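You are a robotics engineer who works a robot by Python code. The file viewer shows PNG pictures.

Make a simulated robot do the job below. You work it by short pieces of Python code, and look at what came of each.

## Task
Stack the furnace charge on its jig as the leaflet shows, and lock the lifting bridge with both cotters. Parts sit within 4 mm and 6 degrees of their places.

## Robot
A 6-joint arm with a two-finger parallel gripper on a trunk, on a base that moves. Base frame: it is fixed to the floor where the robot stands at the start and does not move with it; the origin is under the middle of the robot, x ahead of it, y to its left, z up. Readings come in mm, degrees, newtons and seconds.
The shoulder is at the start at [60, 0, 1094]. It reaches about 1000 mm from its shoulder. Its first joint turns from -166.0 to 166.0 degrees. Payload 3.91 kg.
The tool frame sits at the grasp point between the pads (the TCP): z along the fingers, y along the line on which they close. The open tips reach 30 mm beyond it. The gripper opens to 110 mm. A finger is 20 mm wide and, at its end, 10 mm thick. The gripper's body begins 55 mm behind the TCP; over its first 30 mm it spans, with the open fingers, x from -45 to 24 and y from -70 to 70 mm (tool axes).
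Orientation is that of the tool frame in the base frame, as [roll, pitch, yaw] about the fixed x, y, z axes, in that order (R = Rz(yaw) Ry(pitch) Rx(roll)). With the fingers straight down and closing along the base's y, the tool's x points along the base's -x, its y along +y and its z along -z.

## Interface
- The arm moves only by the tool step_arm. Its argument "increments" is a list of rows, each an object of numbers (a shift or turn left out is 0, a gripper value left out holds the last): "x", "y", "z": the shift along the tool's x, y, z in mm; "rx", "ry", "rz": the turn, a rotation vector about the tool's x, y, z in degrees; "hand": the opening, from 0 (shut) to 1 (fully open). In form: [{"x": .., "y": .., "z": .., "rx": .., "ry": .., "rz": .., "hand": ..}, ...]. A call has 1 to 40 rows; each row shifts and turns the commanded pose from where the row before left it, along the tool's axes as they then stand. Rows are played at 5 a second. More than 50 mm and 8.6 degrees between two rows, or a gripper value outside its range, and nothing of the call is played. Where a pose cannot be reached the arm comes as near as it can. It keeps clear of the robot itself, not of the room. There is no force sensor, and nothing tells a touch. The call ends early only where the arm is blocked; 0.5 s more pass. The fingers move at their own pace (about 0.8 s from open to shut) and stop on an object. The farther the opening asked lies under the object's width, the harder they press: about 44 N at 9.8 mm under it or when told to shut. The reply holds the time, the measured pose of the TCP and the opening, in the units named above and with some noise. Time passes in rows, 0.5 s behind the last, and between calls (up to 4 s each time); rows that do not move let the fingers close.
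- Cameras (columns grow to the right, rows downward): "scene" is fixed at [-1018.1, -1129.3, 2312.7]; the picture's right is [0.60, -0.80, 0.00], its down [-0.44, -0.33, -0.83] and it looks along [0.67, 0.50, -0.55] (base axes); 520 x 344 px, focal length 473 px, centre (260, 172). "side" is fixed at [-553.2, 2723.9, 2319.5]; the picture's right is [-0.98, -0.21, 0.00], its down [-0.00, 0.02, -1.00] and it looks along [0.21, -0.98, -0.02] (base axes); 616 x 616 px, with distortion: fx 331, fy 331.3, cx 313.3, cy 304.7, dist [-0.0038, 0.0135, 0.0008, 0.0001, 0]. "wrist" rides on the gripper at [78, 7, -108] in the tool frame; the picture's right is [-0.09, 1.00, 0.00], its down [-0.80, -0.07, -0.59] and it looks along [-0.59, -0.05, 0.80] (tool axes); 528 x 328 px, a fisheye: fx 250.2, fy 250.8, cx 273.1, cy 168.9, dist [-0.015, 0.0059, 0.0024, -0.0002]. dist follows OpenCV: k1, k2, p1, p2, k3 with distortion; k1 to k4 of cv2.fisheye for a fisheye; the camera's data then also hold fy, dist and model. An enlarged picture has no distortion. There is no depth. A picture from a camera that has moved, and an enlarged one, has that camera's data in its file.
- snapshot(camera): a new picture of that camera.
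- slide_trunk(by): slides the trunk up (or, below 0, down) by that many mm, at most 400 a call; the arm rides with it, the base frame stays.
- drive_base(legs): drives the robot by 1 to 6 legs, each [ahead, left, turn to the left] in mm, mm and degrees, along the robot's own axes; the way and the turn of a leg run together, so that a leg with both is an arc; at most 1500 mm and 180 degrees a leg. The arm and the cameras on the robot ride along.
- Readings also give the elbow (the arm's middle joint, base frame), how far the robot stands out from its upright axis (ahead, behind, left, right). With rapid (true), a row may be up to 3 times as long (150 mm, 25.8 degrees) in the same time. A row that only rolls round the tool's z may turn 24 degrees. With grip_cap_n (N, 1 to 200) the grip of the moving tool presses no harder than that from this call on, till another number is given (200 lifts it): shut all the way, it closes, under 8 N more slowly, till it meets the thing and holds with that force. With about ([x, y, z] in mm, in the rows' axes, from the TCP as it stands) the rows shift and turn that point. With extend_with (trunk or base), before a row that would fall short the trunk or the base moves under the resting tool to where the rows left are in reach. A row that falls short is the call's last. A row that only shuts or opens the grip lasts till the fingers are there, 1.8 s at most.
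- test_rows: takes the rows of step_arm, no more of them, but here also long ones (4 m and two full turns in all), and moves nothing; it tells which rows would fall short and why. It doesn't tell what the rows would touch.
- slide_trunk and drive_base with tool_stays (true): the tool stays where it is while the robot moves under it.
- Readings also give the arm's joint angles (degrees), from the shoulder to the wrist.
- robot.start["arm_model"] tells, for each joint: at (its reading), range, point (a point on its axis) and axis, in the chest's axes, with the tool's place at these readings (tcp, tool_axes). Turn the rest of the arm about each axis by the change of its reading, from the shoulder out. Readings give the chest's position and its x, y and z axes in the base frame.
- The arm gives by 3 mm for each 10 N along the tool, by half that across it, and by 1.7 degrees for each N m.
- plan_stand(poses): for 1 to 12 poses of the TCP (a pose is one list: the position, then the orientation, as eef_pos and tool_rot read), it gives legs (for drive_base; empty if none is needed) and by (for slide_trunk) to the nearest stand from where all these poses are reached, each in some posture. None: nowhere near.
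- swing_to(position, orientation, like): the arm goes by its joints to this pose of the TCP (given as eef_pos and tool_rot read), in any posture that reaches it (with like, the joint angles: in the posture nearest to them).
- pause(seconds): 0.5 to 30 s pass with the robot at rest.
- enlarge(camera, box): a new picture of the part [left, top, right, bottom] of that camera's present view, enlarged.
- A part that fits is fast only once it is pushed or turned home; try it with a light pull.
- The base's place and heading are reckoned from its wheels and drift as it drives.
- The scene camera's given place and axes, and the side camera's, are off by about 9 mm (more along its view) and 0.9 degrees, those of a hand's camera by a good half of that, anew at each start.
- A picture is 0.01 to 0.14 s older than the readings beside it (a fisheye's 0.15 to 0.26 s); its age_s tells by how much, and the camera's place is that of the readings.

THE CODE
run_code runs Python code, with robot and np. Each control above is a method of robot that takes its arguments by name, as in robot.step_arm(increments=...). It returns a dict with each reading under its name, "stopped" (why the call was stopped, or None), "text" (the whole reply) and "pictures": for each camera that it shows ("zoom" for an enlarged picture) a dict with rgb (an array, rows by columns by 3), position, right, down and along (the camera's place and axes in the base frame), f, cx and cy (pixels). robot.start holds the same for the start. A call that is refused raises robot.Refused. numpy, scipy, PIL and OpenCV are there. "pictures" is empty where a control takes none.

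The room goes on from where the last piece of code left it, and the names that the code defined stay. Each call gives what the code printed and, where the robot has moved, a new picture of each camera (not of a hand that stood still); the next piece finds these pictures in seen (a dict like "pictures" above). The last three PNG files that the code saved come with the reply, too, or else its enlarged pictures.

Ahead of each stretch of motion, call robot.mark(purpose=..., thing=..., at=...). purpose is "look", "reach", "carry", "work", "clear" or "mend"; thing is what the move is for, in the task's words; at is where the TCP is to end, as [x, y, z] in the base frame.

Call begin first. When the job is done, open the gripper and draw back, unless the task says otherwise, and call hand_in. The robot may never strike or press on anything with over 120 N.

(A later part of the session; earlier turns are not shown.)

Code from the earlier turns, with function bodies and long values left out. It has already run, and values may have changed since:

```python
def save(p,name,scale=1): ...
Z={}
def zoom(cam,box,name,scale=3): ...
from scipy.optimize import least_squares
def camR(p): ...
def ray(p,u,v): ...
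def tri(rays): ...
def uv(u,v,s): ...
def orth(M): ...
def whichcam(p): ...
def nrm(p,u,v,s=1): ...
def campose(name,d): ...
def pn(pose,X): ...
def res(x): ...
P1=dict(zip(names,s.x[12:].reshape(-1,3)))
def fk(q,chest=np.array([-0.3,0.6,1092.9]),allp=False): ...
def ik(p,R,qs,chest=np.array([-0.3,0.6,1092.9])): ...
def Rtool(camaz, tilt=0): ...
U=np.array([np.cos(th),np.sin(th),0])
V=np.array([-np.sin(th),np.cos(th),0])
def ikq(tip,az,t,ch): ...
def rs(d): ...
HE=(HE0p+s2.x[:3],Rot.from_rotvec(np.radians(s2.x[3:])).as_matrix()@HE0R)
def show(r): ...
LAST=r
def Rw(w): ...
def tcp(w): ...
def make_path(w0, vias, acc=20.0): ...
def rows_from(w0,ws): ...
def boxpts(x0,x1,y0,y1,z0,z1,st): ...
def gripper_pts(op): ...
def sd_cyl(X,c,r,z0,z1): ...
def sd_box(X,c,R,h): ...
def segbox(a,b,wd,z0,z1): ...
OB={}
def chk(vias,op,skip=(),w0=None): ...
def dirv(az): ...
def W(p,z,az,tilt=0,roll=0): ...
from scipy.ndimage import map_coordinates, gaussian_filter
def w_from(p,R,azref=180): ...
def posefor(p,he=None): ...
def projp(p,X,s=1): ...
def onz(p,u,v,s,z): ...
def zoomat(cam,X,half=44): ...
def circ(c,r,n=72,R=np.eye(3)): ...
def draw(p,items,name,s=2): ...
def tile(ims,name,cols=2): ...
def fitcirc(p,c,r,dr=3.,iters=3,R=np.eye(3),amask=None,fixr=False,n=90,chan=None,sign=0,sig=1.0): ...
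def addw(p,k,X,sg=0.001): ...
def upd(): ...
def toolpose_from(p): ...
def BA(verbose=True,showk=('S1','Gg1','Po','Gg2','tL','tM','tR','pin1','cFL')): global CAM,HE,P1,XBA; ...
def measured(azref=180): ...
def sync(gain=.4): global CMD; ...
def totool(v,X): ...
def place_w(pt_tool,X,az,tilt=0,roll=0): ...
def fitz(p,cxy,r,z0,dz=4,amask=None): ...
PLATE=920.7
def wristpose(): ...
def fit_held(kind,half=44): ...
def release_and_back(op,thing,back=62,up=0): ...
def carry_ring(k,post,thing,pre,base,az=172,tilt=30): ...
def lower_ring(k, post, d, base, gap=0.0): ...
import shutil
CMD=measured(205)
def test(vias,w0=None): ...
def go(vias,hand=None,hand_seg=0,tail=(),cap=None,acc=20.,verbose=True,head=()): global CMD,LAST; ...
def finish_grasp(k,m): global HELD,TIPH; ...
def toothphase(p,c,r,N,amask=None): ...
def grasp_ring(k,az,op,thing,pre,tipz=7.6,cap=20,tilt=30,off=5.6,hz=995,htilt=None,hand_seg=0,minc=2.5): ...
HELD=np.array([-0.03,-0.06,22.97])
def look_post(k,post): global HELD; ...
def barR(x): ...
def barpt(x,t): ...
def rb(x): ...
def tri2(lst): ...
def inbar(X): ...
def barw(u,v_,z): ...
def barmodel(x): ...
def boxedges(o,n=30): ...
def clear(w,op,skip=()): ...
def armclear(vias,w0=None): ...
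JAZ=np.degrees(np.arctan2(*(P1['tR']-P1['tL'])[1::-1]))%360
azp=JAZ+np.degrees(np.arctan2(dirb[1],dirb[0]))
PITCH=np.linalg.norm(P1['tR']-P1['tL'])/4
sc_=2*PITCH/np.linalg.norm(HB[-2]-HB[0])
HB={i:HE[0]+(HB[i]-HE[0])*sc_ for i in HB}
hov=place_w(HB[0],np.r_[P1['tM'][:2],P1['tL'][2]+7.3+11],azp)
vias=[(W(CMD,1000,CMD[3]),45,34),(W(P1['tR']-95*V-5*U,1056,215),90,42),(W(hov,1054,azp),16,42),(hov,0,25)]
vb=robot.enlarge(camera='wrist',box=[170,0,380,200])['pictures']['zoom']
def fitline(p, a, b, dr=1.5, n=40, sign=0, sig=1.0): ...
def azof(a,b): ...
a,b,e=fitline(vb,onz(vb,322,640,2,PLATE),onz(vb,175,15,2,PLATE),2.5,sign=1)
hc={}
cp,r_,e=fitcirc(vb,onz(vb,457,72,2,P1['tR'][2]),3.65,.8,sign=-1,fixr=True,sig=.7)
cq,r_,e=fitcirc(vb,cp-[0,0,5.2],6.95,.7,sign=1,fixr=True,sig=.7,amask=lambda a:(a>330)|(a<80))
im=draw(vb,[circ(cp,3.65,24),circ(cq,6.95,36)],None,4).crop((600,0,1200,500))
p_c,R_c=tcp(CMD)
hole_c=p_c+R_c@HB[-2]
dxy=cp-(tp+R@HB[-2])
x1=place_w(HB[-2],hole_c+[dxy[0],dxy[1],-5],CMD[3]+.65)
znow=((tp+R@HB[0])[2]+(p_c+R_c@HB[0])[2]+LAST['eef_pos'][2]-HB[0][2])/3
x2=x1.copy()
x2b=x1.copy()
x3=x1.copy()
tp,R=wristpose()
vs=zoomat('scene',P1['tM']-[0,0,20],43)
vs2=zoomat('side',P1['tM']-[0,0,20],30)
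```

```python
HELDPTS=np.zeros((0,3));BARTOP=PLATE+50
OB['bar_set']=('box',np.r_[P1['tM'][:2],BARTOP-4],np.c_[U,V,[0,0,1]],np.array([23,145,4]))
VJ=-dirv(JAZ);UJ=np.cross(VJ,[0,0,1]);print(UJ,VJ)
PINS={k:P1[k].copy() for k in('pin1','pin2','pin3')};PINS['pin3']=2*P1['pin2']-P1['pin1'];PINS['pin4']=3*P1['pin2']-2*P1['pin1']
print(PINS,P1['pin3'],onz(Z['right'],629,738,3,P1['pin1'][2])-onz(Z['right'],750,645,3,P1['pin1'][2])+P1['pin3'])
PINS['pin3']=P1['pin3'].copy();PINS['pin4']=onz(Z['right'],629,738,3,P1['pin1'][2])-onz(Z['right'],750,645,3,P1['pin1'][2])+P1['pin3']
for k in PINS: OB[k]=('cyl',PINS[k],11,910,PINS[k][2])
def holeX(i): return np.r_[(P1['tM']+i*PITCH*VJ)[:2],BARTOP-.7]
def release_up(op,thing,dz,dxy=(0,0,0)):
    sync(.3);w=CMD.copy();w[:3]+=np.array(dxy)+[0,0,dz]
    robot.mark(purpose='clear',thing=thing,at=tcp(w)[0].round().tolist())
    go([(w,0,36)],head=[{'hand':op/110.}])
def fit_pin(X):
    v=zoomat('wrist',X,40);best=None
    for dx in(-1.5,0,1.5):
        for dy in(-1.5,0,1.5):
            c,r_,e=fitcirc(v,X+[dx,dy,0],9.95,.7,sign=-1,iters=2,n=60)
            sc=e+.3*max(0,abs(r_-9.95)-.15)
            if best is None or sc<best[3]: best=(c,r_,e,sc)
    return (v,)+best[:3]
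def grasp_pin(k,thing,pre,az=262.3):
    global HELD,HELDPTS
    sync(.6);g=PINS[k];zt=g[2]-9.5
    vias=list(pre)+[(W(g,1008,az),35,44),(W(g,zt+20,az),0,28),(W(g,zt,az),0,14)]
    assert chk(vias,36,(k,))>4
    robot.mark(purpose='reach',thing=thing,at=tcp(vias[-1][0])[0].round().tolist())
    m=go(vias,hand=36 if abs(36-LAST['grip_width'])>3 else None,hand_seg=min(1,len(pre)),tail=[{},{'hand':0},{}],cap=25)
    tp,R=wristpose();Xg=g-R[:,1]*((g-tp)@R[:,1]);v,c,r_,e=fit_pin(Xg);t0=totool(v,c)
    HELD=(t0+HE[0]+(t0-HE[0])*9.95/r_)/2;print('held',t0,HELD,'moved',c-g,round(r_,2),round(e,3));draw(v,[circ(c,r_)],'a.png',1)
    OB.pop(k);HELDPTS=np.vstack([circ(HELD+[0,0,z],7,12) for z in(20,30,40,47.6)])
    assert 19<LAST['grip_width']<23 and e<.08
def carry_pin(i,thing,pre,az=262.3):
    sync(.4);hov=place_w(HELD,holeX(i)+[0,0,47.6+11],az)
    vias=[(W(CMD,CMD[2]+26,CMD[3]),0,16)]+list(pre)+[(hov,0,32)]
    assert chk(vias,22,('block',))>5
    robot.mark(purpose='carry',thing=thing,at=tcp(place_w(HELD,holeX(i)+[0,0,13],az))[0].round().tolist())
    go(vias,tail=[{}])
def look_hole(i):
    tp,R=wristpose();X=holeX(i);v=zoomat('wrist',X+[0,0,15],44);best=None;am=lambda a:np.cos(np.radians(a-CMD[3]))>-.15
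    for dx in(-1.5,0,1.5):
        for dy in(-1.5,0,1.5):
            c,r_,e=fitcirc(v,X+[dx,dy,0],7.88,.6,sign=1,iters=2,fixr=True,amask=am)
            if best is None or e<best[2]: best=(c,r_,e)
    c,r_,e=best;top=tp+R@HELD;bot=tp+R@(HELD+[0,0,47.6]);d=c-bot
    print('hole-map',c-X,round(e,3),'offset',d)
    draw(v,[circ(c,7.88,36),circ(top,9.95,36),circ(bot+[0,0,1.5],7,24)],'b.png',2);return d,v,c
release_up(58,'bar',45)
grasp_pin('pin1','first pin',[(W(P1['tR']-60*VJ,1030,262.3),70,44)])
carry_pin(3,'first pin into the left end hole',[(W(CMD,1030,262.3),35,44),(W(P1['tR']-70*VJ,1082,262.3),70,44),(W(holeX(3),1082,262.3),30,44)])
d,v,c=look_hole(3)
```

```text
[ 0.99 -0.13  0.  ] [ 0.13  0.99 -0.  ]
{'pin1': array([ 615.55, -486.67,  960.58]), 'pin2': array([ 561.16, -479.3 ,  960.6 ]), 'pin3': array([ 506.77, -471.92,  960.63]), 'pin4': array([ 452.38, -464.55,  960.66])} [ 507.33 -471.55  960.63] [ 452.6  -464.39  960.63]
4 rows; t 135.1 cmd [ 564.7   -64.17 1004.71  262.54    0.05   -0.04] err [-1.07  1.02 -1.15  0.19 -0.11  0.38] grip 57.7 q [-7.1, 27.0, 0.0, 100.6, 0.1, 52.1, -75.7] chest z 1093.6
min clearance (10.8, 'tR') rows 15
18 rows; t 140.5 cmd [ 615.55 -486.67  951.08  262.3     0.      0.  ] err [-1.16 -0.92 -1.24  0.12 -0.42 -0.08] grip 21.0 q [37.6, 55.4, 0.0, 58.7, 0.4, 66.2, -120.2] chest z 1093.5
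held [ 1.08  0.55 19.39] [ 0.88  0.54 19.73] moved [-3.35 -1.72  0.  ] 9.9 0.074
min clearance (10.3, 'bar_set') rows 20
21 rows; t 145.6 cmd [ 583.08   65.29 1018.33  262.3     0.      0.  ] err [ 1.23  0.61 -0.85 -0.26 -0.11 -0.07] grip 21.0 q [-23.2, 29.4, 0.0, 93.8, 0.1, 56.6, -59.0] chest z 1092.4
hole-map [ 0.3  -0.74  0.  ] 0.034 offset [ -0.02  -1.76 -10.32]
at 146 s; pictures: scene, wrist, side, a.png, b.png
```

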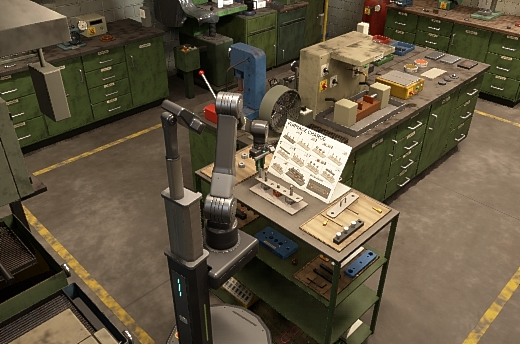

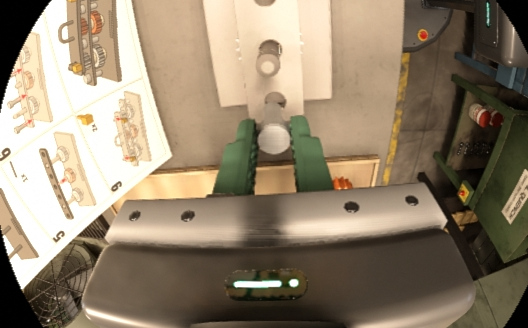

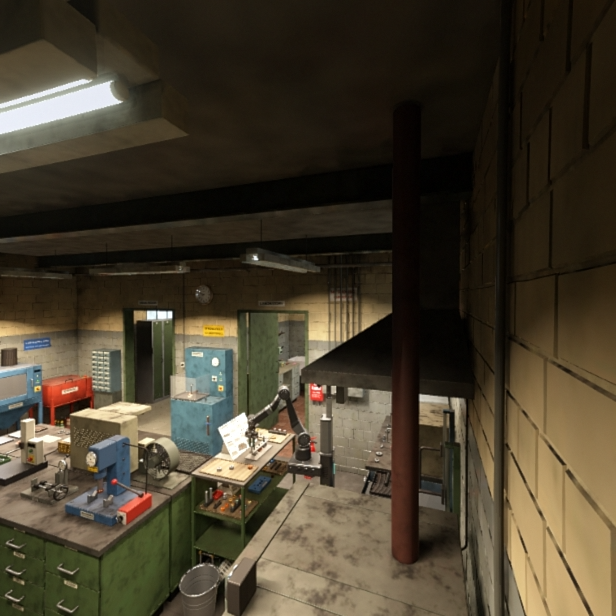

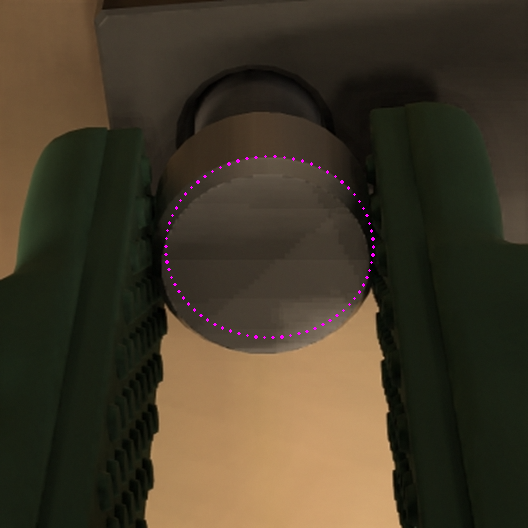

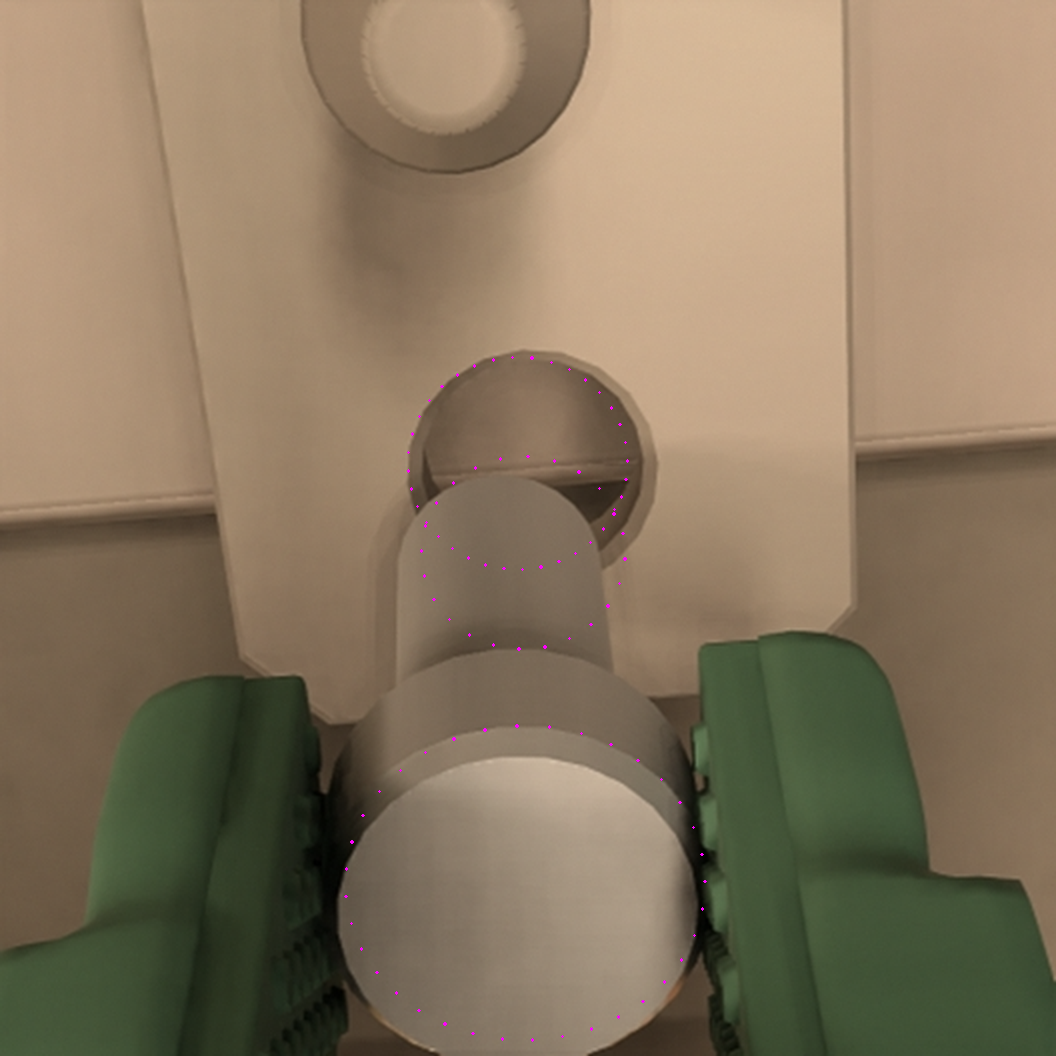

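```python
tp,R=toolpose_from(v)
ztop=(tp+R@HELD)[2]
ct,rt,e=fitcirc(v,onz(v,517,905,2,ztop),9.95,.5,sign=-1,iters=2,amask=lambda a:np.cos(np.radians(a-CMD[3]))>-.6);print('top',totool(v,ct),rt,e)
ch,rh,e=fitcirc(v,onz(v,532,463,2,BARTOP-.7),7.88,.45,sign=1,iters=2,amask=lambda a:np.cos(np.radians(a-CMD[3]))>-.15);print('hole',ch-holeX(3),rh,e)
cc,rc,e=fitcirc(v,onz(v,532,463,2,BARTOP),8.9,.45,sign=1,iters=2,amask=lambda a:np.cos(np.radians(a-CMD[3]))>-.15);print('chamfer',cc-holeX(3),rc,e)
cpo,rp,e=fitcirc(v,onz(v,444,52,2,P1['tL'][2]),3.65,.5,sign=-1,iters=2,amask=lambda a:np.cos(np.radians(a-CMD[3]))<.3);print('post',cpo-P1['tL'],rp,e)
for L in(42,44,46,48):
    cb,rb_,e=fitcirc(v,onz(v,499,570,2,ztop-L),7,.7,iters=2,amask=lambda a:np.cos(np.radians(a-CMD[3]))>.05);print(L,totool(v,cb),rb_,e,'offset to hole',ch-cb)
draw(v,[circ(ct,rt),circ(ch,rh),circ(cb,rb_)],'a.png',2)
vs=zoomat('scene',ct-[0,0,25],22);draw(vs,[circ(ct,11,24),circ(ct-[0,0,47.6],7,24),circ(holeX(3),8.6,24)],'b.png',2)
vs2=zoomat('side',ct-[0,0,25],16);draw(vs2,[circ(ct,11,24),circ(ct-[0,0,47.6],7,24),circ(holeX(3),8.6,24)],'c.png',2)
```

```text
top [-0.96 -0.03 19.73] 10.038327839851993 0.034919543802852004
hole [-0.25 -0.57  0.  ] 8.3111473030436 0.08590625489686765
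chamfer [-0.63 -0.22  0.7 ] 8.934826124648163 0.029132063934780045
post [ 0.4  -0.59  0.  ] 3.734447490237741 0.015745801572745834
42 [ 1.54 -1.05 61.73] 6.83945126715738 0.024698489145343845 offset to hole [ -2.06  -0.72 -15.92]
44 [ 0.68 -1.13 63.73] 6.917087391149411 0.02573333307471455 offset to hole [ -2.26  -1.56 -13.92]
46 [-0.17 -1.21 65.73] 6.993866344744319 0.02403141278521971 offset to hole [ -2.46  -2.4  -11.92]
48 [-1.04 -1.29 67.73] 7.075984593734313 0.022683936630646405 offset to hole [-2.66 -3.25 -9.92]
at 146 s; pictures: a.png, b.png, c.png
```

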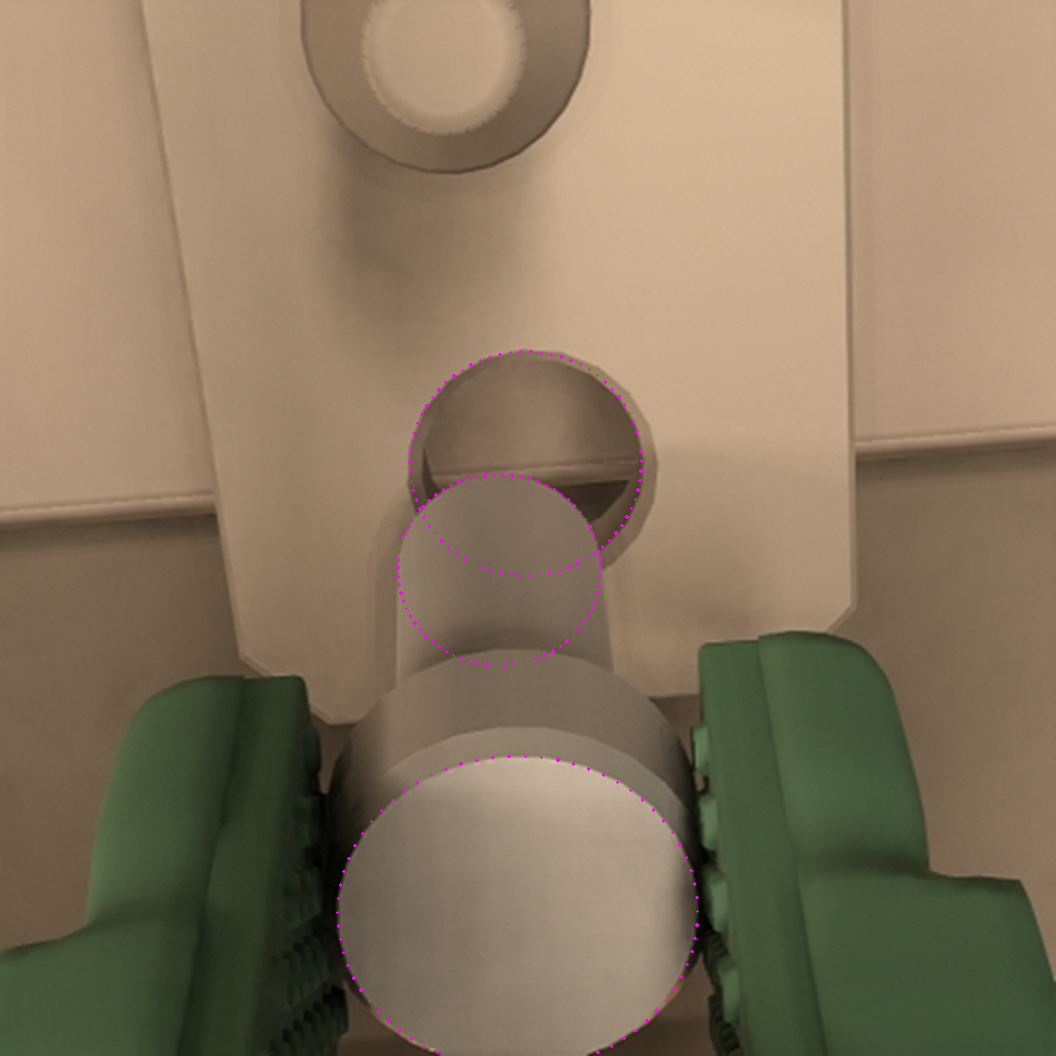

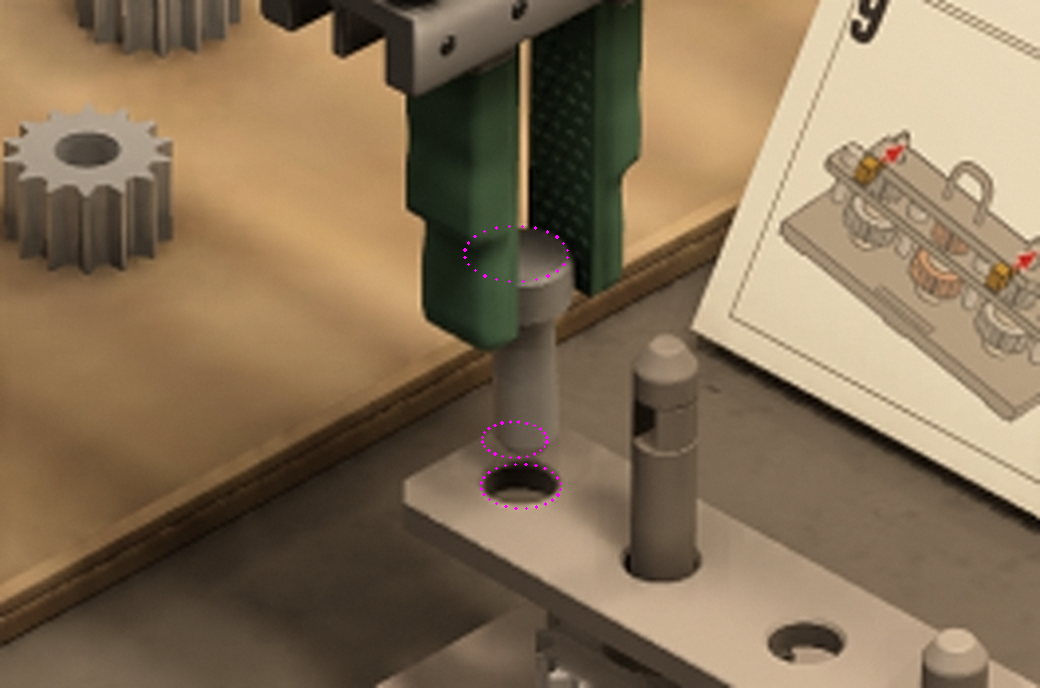

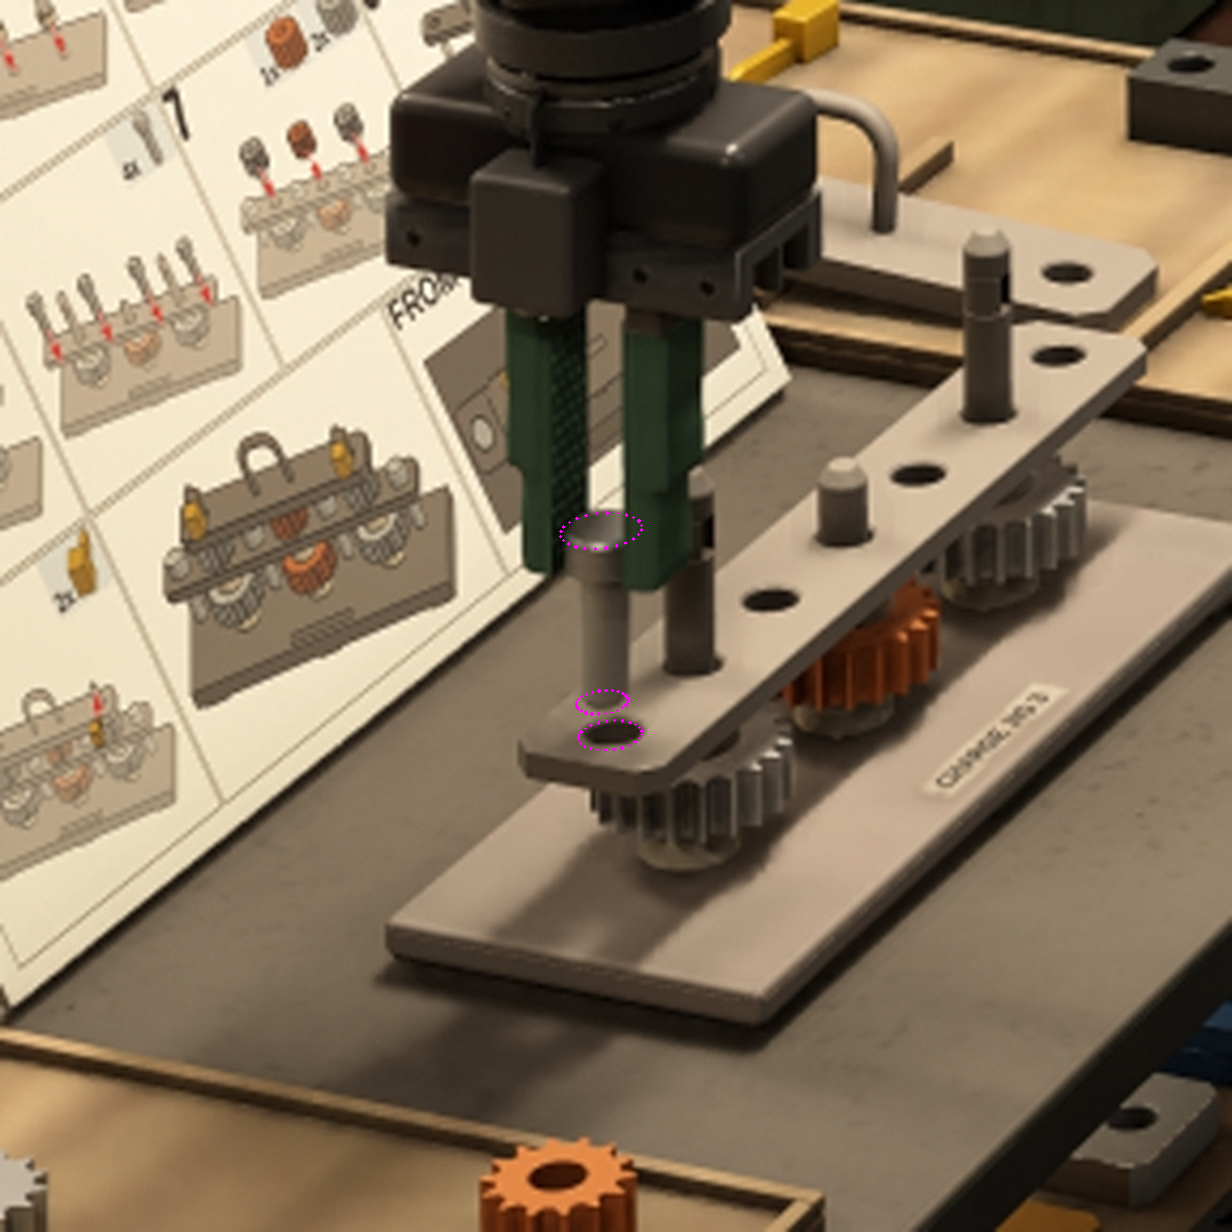

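```python
v2=zoomat('wrist',holeX(3)+[0,0,15],44);print(v2['position'],v['position'],v2['age_s'],v2['cx'],v['cx'],v2['cy'],v['cy'],np.abs(v2['rgb'].astype(float)-v['rgb']).mean())
print(LAST['clock'],LAST['eef_pos'],tp,tcp(CMD)[0])
FPT=np.vstack([np.c_[np.full(12,x),np.full(12,y),np.linspace(-20,30,12)] for x in(-10,10) for y in(-20.5,-10.5,10.5,20.5)])
vs=zoomat('scene',ct-[0,0,15],43);im=draw(vs,[circ(ct,11,24),circ(cb,7,24),circ(holeX(3),8.9,24),FPT@R.T+tp,circ(P1['tL'],3.65,10)],None,8);u_,v_=projp(vs,ct-[0,0,20],8);im.crop((u_-500,v_-500,u_+700,v_+500)).save('b.png')
vs2=zoomat('side',ct-[0,0,15],51);im=draw(vs2,[circ(ct,11,24),circ(cb,7,24),circ(holeX(3),8.9,24),FPT@R.T+tp,circ(P1['tL'],3.65,10)],None,10);u_,v_=projp(vs2,ct-[0,0,20],10);im.crop((u_-400,v_-400,u_+400,v_+400)).save('c.png')
```

```text
[ 566.2  -10.9 1155.8] [ 566.2  -10.9 1155.8] 0.17 252.4 252.4 615.4 615.4 1.6797795664983164
145.6 [585.2, 65.5, 1047.3] [ 583.47   66.17 1047.65] [ 583.08   65.29 1048.33]
at 146 s; pictures: b.png, c.png
```

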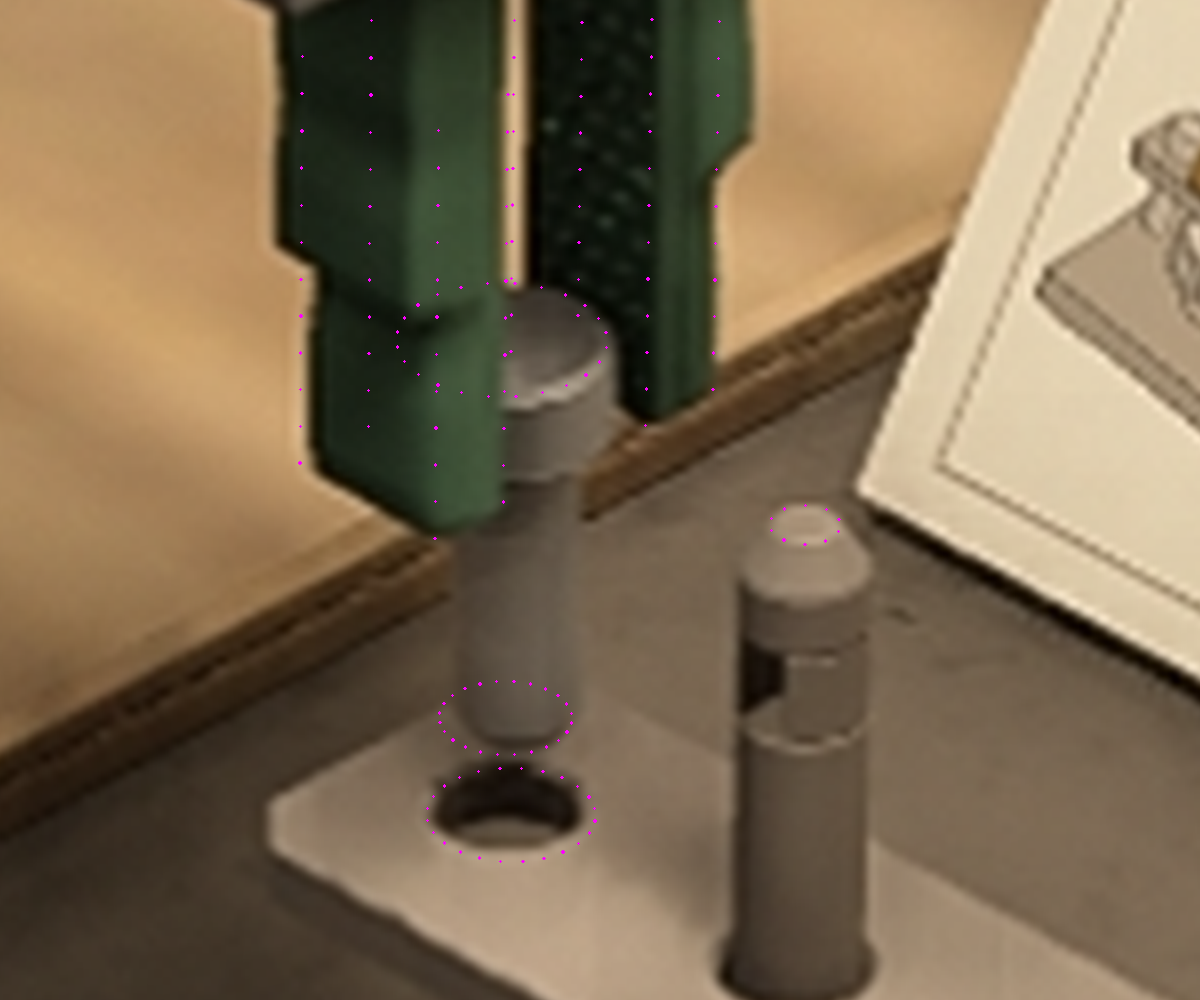

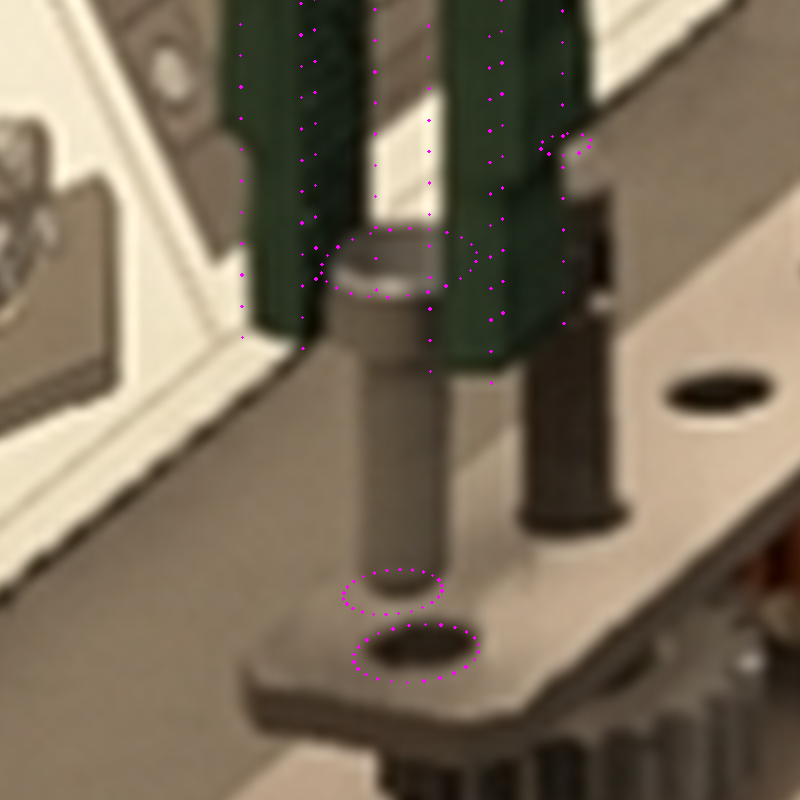

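```python
def hough(p,c0,circles,rng=4.,step=.25,sig=1.0,cap=12.):
    # circles: (radius, dz, angle mask or None); returns the best centre on c0's level
    img=gaussian_filter(np.asarray(p['rgb']).astype(float).mean(2),sig);c0=np.array(c0,float)
    def score(off):
        tot=np.zeros(len(off));n=0
        for r,dz,am in circles:
            a=np.arange(0,360,5.);a=a if am is None else a[am(a)];D=np.c_[np.cos(np.radians(a)),np.sin(np.radians(a)),0*a]
            C=c0+np.c_[off,np.full(len(off),dz)];vals=[]
            for rr in(r+.17,r-.17):
                q=projp(p,(C[:,None,:]+rr*D).reshape(-1,3));vals.append(map_coordinates(img,q.T[::-1],order=1,mode='nearest').reshape(len(off),-1))
            tot+=np.sqrt(np.minimum(np.abs(vals[0]-vals[1]),cap)).sum(1);n+=len(a)
        return tot/n
    g=np.arange(-rng,rng+1e-6,step);off=np.array(np.meshgrid(g,g)).reshape(2,-1).T;s=score(off);b=off[s.argmax()]
    second=s[np.linalg.norm(off-b,axis=1)>1.3].max()
    g=np.arange(-.3,.31,.06);off=b+np.array(np.meshgrid(g,g)).reshape(2,-1).T;s=score(off);b=off[s.argmax()]
    return c0+np.r_[b,0],round(float(s.max()),2),round(float(second),2)
near=lambda t:(lambda a:np.cos(np.radians(a-CMD[3]))>t)
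print('head underside',ztop-fitz(v2,ct,11,ztop-10,3,near(.5)))
def look_pin(i):
    global HELD,TIP
    tp,R=wristpose();X=holeX(i)+[0,0,.7];v=zoomat('wrist',tp+R@(HELD+[0,0,22]),48)
    c,s1,s2=hough(v,X,[(8.9,0,near(-.2)),(7.88,-.9,near(-.2))],3)
    top,t1,t2=hough(v,tp+R@(HELD*[1,0,1]),[(10,0,None),(11,-1,near(.2))],4)
    tip,u1,u2=hough(v,top-[0,0,43.5],[(6.9,0,near(.05))],4)
    HELD=totool(v,top);TIP=totool(v,tip);print('hole-map',c-X,s1,s2,'top',HELD,t1,t2,'tip',TIP,u1,u2,'offset',c-tip)
    draw(v,[circ(c,8.9,36),circ(top,10,36),circ(tip,6.9,36)],'b.png',2)
    return c-tip,(s1>1.12*s2 and t1>1.12*t2 and u1>1.1*u2 and np.linalg.norm((c-tip)[:2])<6)
d,ok=look_pin(3);print(ok)
```

```text
head underside 11.299999999999613
hole-map [-0.69 -0.31  0.  ] 3.19 2.2 top [-0.88  0.05 19.73] 3.19 2.09 tip [ 0.76 -1.09 63.23] 3.08 2.35 offset [ -2.65  -1.22 -13.72]
True
at 146 s; pictures: b.png
```

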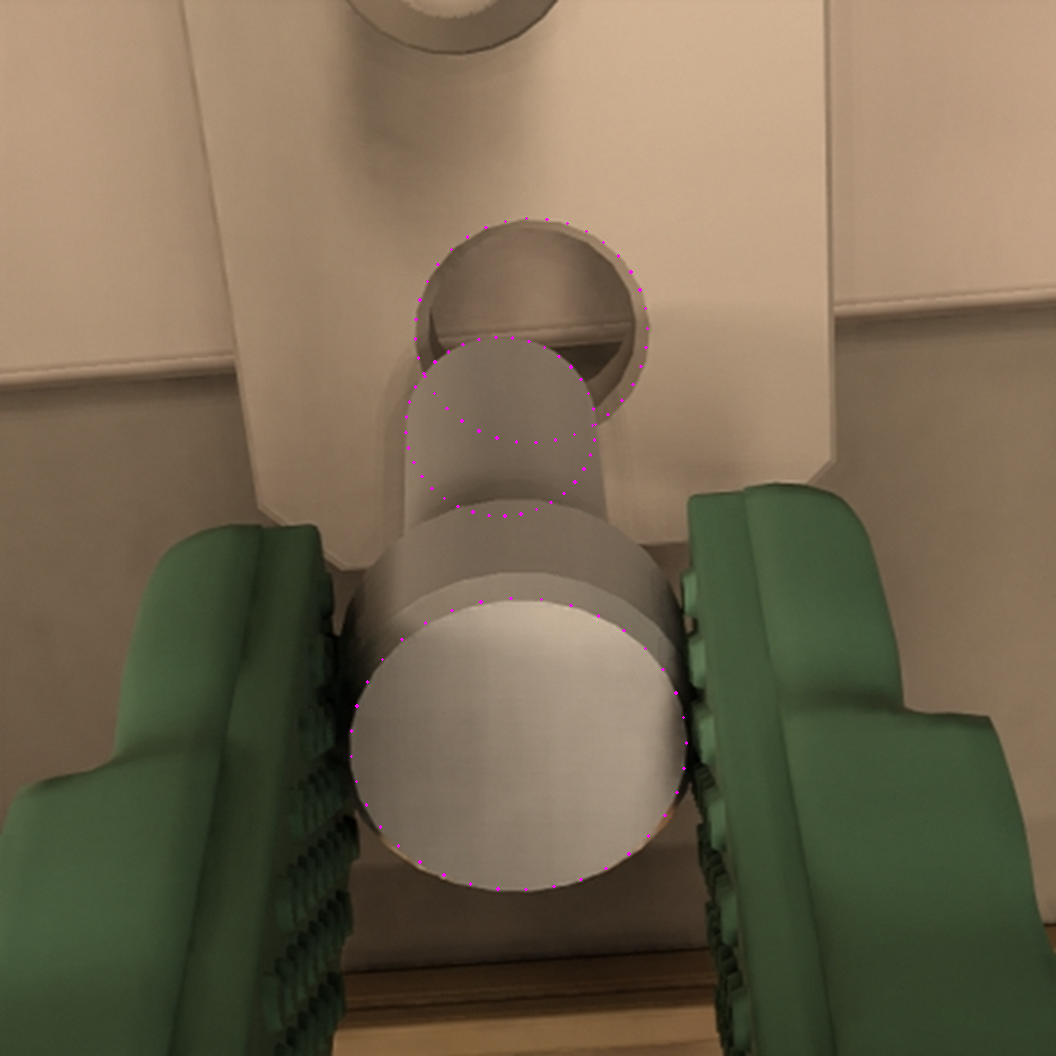

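```python
def lower_pin(i,d):
    global HELDPTS
    p_c,R_c=tcp(CMD);tip_c=p_c+R_c@TIP;a=(TIP-HELD)/43.5
    t=-.8*np.degrees(a[0]);ro=np.degrees(a[1]);az=CMD[3]
    tp,R=wristpose();zerr=((tp[2]+LAST['eef_pos'][2])/2-p_c[2])*.7
    xy=(tip_c+d)[:2];x1=place_w(TIP,np.r_[xy,tip_c[2]-4],az,t,ro);x2=x1.copy();x2[2]-=18;x3=place_w(TIP,np.r_[xy,BARTOP+11+.5-43.5-zerr],az,t,ro)
    go([(x1,2,9),(x2,0,8),(x3,0,15)])
    HELDPTS=np.zeros((0,3));OB['pinset%d'%i]=('cyl',holeX(i),11,BARTOP,BARTOP+11)
    vs=zoomat('scene',holeX(i),30);draw(vs,[circ(holeX(i)+[0,0,.7],11,24)],'c.png',2)
def grasp_pin(k,thing,pre,az=262.3,corr=np.zeros(3)):
    global HELD,HELDPTS
    sync(.6);g=PINS[k]+corr;zt=g[2]-8.3
    vias=list(pre)+[(W(g,1008,az),35,44),(W(g,zt+20,az),0,28),(W(g,zt,az),0,14)]
    assert chk(vias,36,(k,))>4
    robot.mark(purpose='reach',thing=thing,at=tcp(vias[-1][0])[0].round().tolist())
    m=go(vias,hand=36 if abs(36-LAST['grip_width'])>3 else None,hand_seg=min(1,len(pre)),tail=[{},{'hand':0},{}],cap=25)
    tp,R=wristpose();Xg=PINS[k]-R[:,1]*((PINS[k]-tp)@R[:,1]);Xg[2]+=tp[2]-(m[2]+30);v=zoomat('wrist',Xg,44)
    c,s1,s2=hough(v,Xg,[(10,0,None),(11,-1,near(.2)),(11,-11,near(.4))],3.5,cap=6);HELD=totool(v,c);print('held',HELD,s1,s2,'vs map',c-PINS[k]);draw(v,[circ(c,10)],'a.png',1)
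    OB.pop(k);HELDPTS=np.vstack([circ(HELD+[0,0,z],7,12) for z in(20,30,40,47.6)])
    assert 19<LAST['grip_width']<23
lower_pin(3,d);shutil.copy('c.png','c0.png')
release_up(36,'first pin',66)
grasp_pin('pin2','second pin',[(W(P1['tR']-30*VJ,1052,262.3),90,44)])
carry_pin(1,'second pin into the hole left of the middle',[(W(CMD,1030,262.3),35,44),(W(P1['tR']-70*VJ,1082,262.3),70,44),(W(holeX(1),1082,262.3),30,44)])
d,ok=look_pin(1);print(ok);shutil.copy('c0.png','c.png')
```

```text
6 rows; t 147.2 cmd [581.16  62.96 972.55 262.3   -1.73  -1.51] err [ 0.93  0.27  0.97 -0.11 -0.07  0.1 ] grip 21.0 q [-21.8, 33.9, 0.0, 95.5, 3.0, 51.0, -62.2] chest z 1092.5
5 rows; t 149.0 cmd [ 581.43   63.04 1038.84  262.27   -1.75   -1.48] err [ 0.38  0.85  0.42 -0.13 -0.05 -0.04] grip 35.8 q [-21.9, 27.7, 0.0, 91.9, 2.6, 60.7, -61.5] chest z 1092.4
min clearance (11.6, 'pin3') rows 17
20 rows; t 154.6 cmd [ 561.16 -479.3   952.3   262.3     0.      0.  ] err [-1.87 -0.72 -0.72 -0.16  0.23 -0.16] grip 20.8 q [40.1, 50.2, 0.0, 69.2, -0.2, 60.5, -122.1] chest z 1094.3
held [-1.02 -0.09 20.97] 2.32 1.68 vs map [-2.04  0.61 -0.61]
min clearance (10.3, 'bar_set') rows 18
19 rows; t 159.2 cmd [ 570.82  -20.29 1019.57  262.3     0.      0.  ] err [ 0.35 -1.28 -0.78 -0.17 -0.   -0.21] grip 20.8 q [-12.7, 26.6, 0.0, 98.0, 0.0, 55.4, -69.5] chest z 1093.5
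hole-map [ 0.07 -1.06  0.  ] 3.4 2.2 top [-0.92 -0.14 20.97] 3.17 2.18 tip [ 0.17 -0.56 64.47] 3.43 2.06 offset [  0.66   1.14 -13.11]
True
at 159 s; pictures: scene, wrist, side, a.png, b.png, c.png
```

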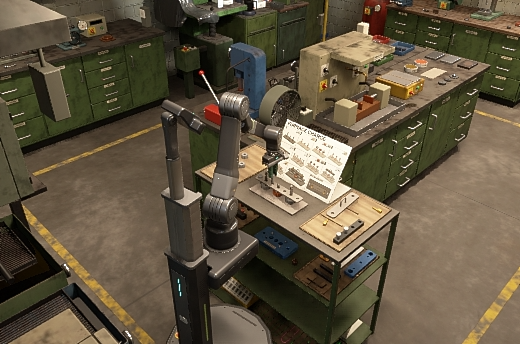

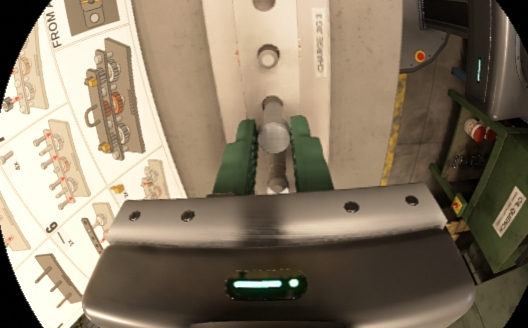

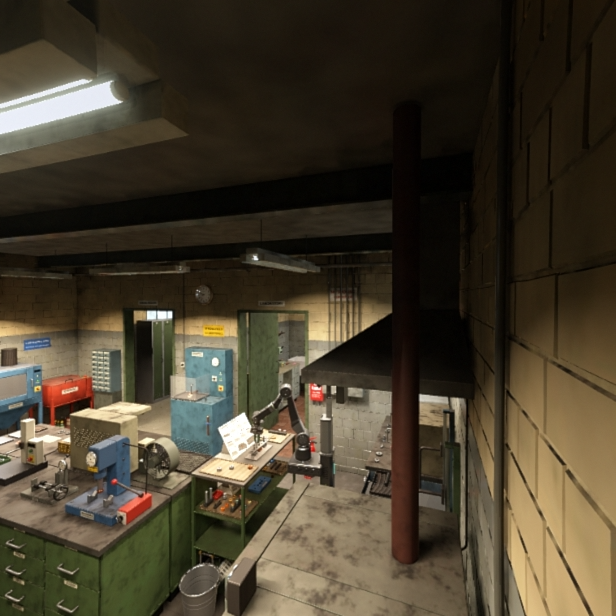

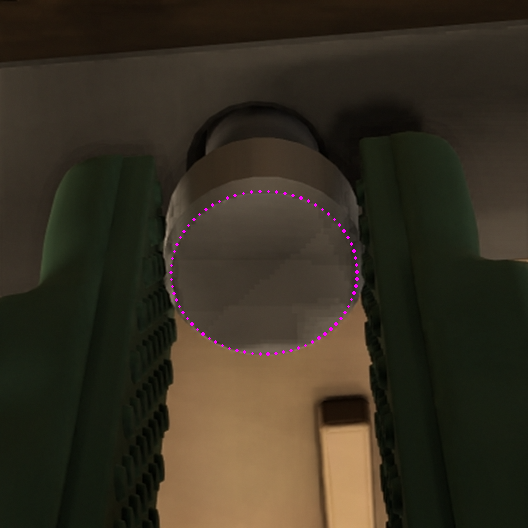

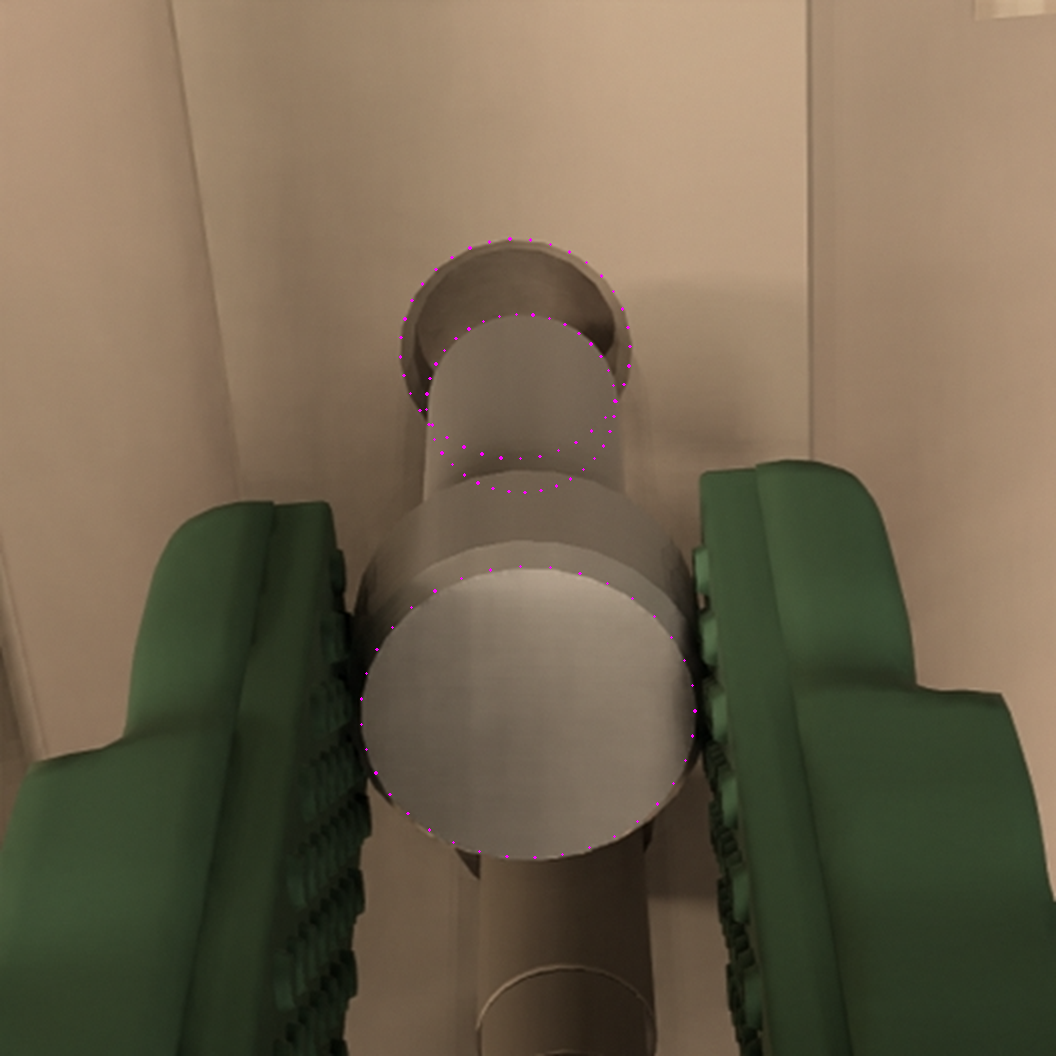

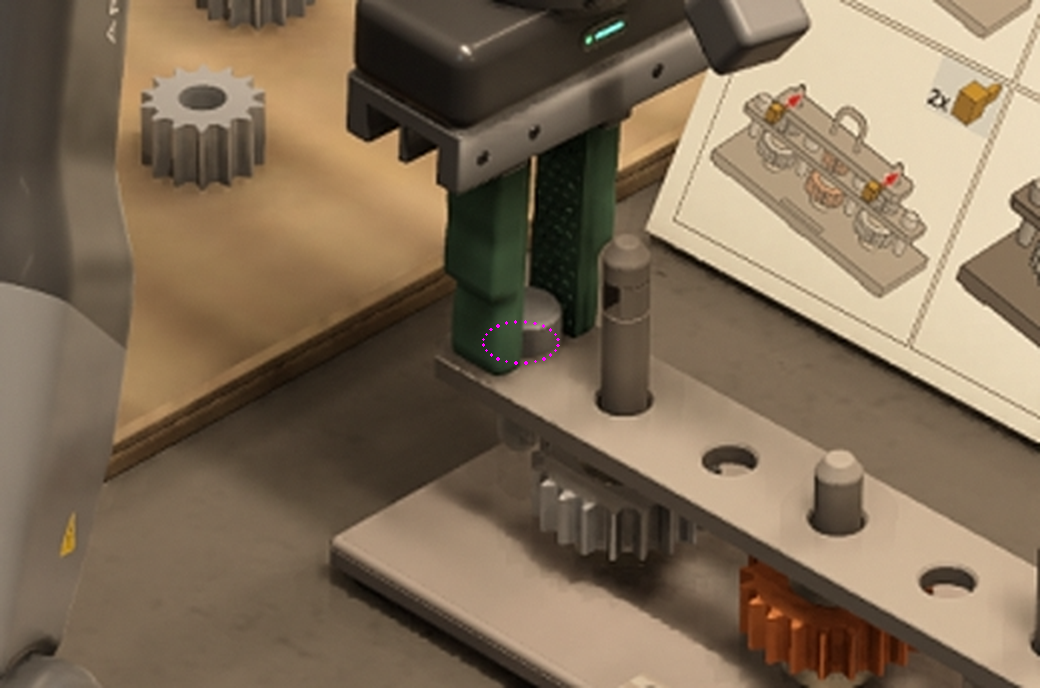

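```python
lower_pin(1,d+0.4*dirv(262.3));shutil.copy('c.png','c0.png')
release_up(36,'second pin',66)
grasp_pin('pin3','third pin',[(W(P1['tR']-30*VJ,1050,262.3),90,44)],corr=np.array([1.3,0,0]))
carry_pin(-1,'third pin into the hole right of the middle',[(W(CMD,1030,262.3),35,44),(W(P1['tR']-70*VJ-10*UJ,1082,262.3),60,44),(W(holeX(-1),1082,262.3),30,44)])
d,ok=look_pin(-1);print(ok);shutil.copy('c0.png','c.png')
```

```text
6 rows; t 160.8 cmd [571.67 -20.28 973.72 262.3   -1.15  -0.56] err [ 0.25 -0.8   0.12 -0.2   0.13  0.03] grip 20.8 q [-12.0, 31.5, 0.0, 100.0, 1.6, 48.6, -71.1] chest z 1093.5
5 rows; t 162.6 cmd [ 571.75  -20.52 1039.76  262.24   -1.11   -0.56] err [-0.42 -1.5   0.34 -0.05  0.02  0.06] grip 35.9 q [-12.0, 24.7, 0.0, 96.4, 1.4, 59.1, -70.8] chest z 1093.5
min clearance (12.9, 'pin4') rows 15
18 rows; t 168.4 cmd [ 508.63 -471.55  952.33  262.3     0.      0.  ] err [ 0.32 -0.55 -2.83  0.44 -0.11 -0.37] grip 21.3 q [42.9, 46.4, 0.0, 77.1, -0.2, 56.8, -125.4] chest z 1094.3
held [-0.91 -0.49 18.88] 2.03 1.54 vs map [ 1.91 -0.12 -0.31]
min clearance (10.3, 'bar_set') rows 16
17 rows; t 172.6 cmd [ 559.06 -103.91 1017.48  262.3     0.      0.  ] err [ 1.59  2.62 -0.69 -0.04 -0.27  0.14] grip 21.2 q [-1.8, 25.7, 0.0, 99.8, 0.2, 54.2, -80.5] chest z 1093.0
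hole-map [-0.69 -0.44  0.  ] 3.25 2.11 top [-1.32 -0.7  18.88] 2.73 2.11 tip [ 2.34  2.09 62.36] 2.89 1.94 offset [  1.36  -0.91 -13.41]
True
at 173 s; pictures: scene, wrist, side, a.png, b.png, c.png
```

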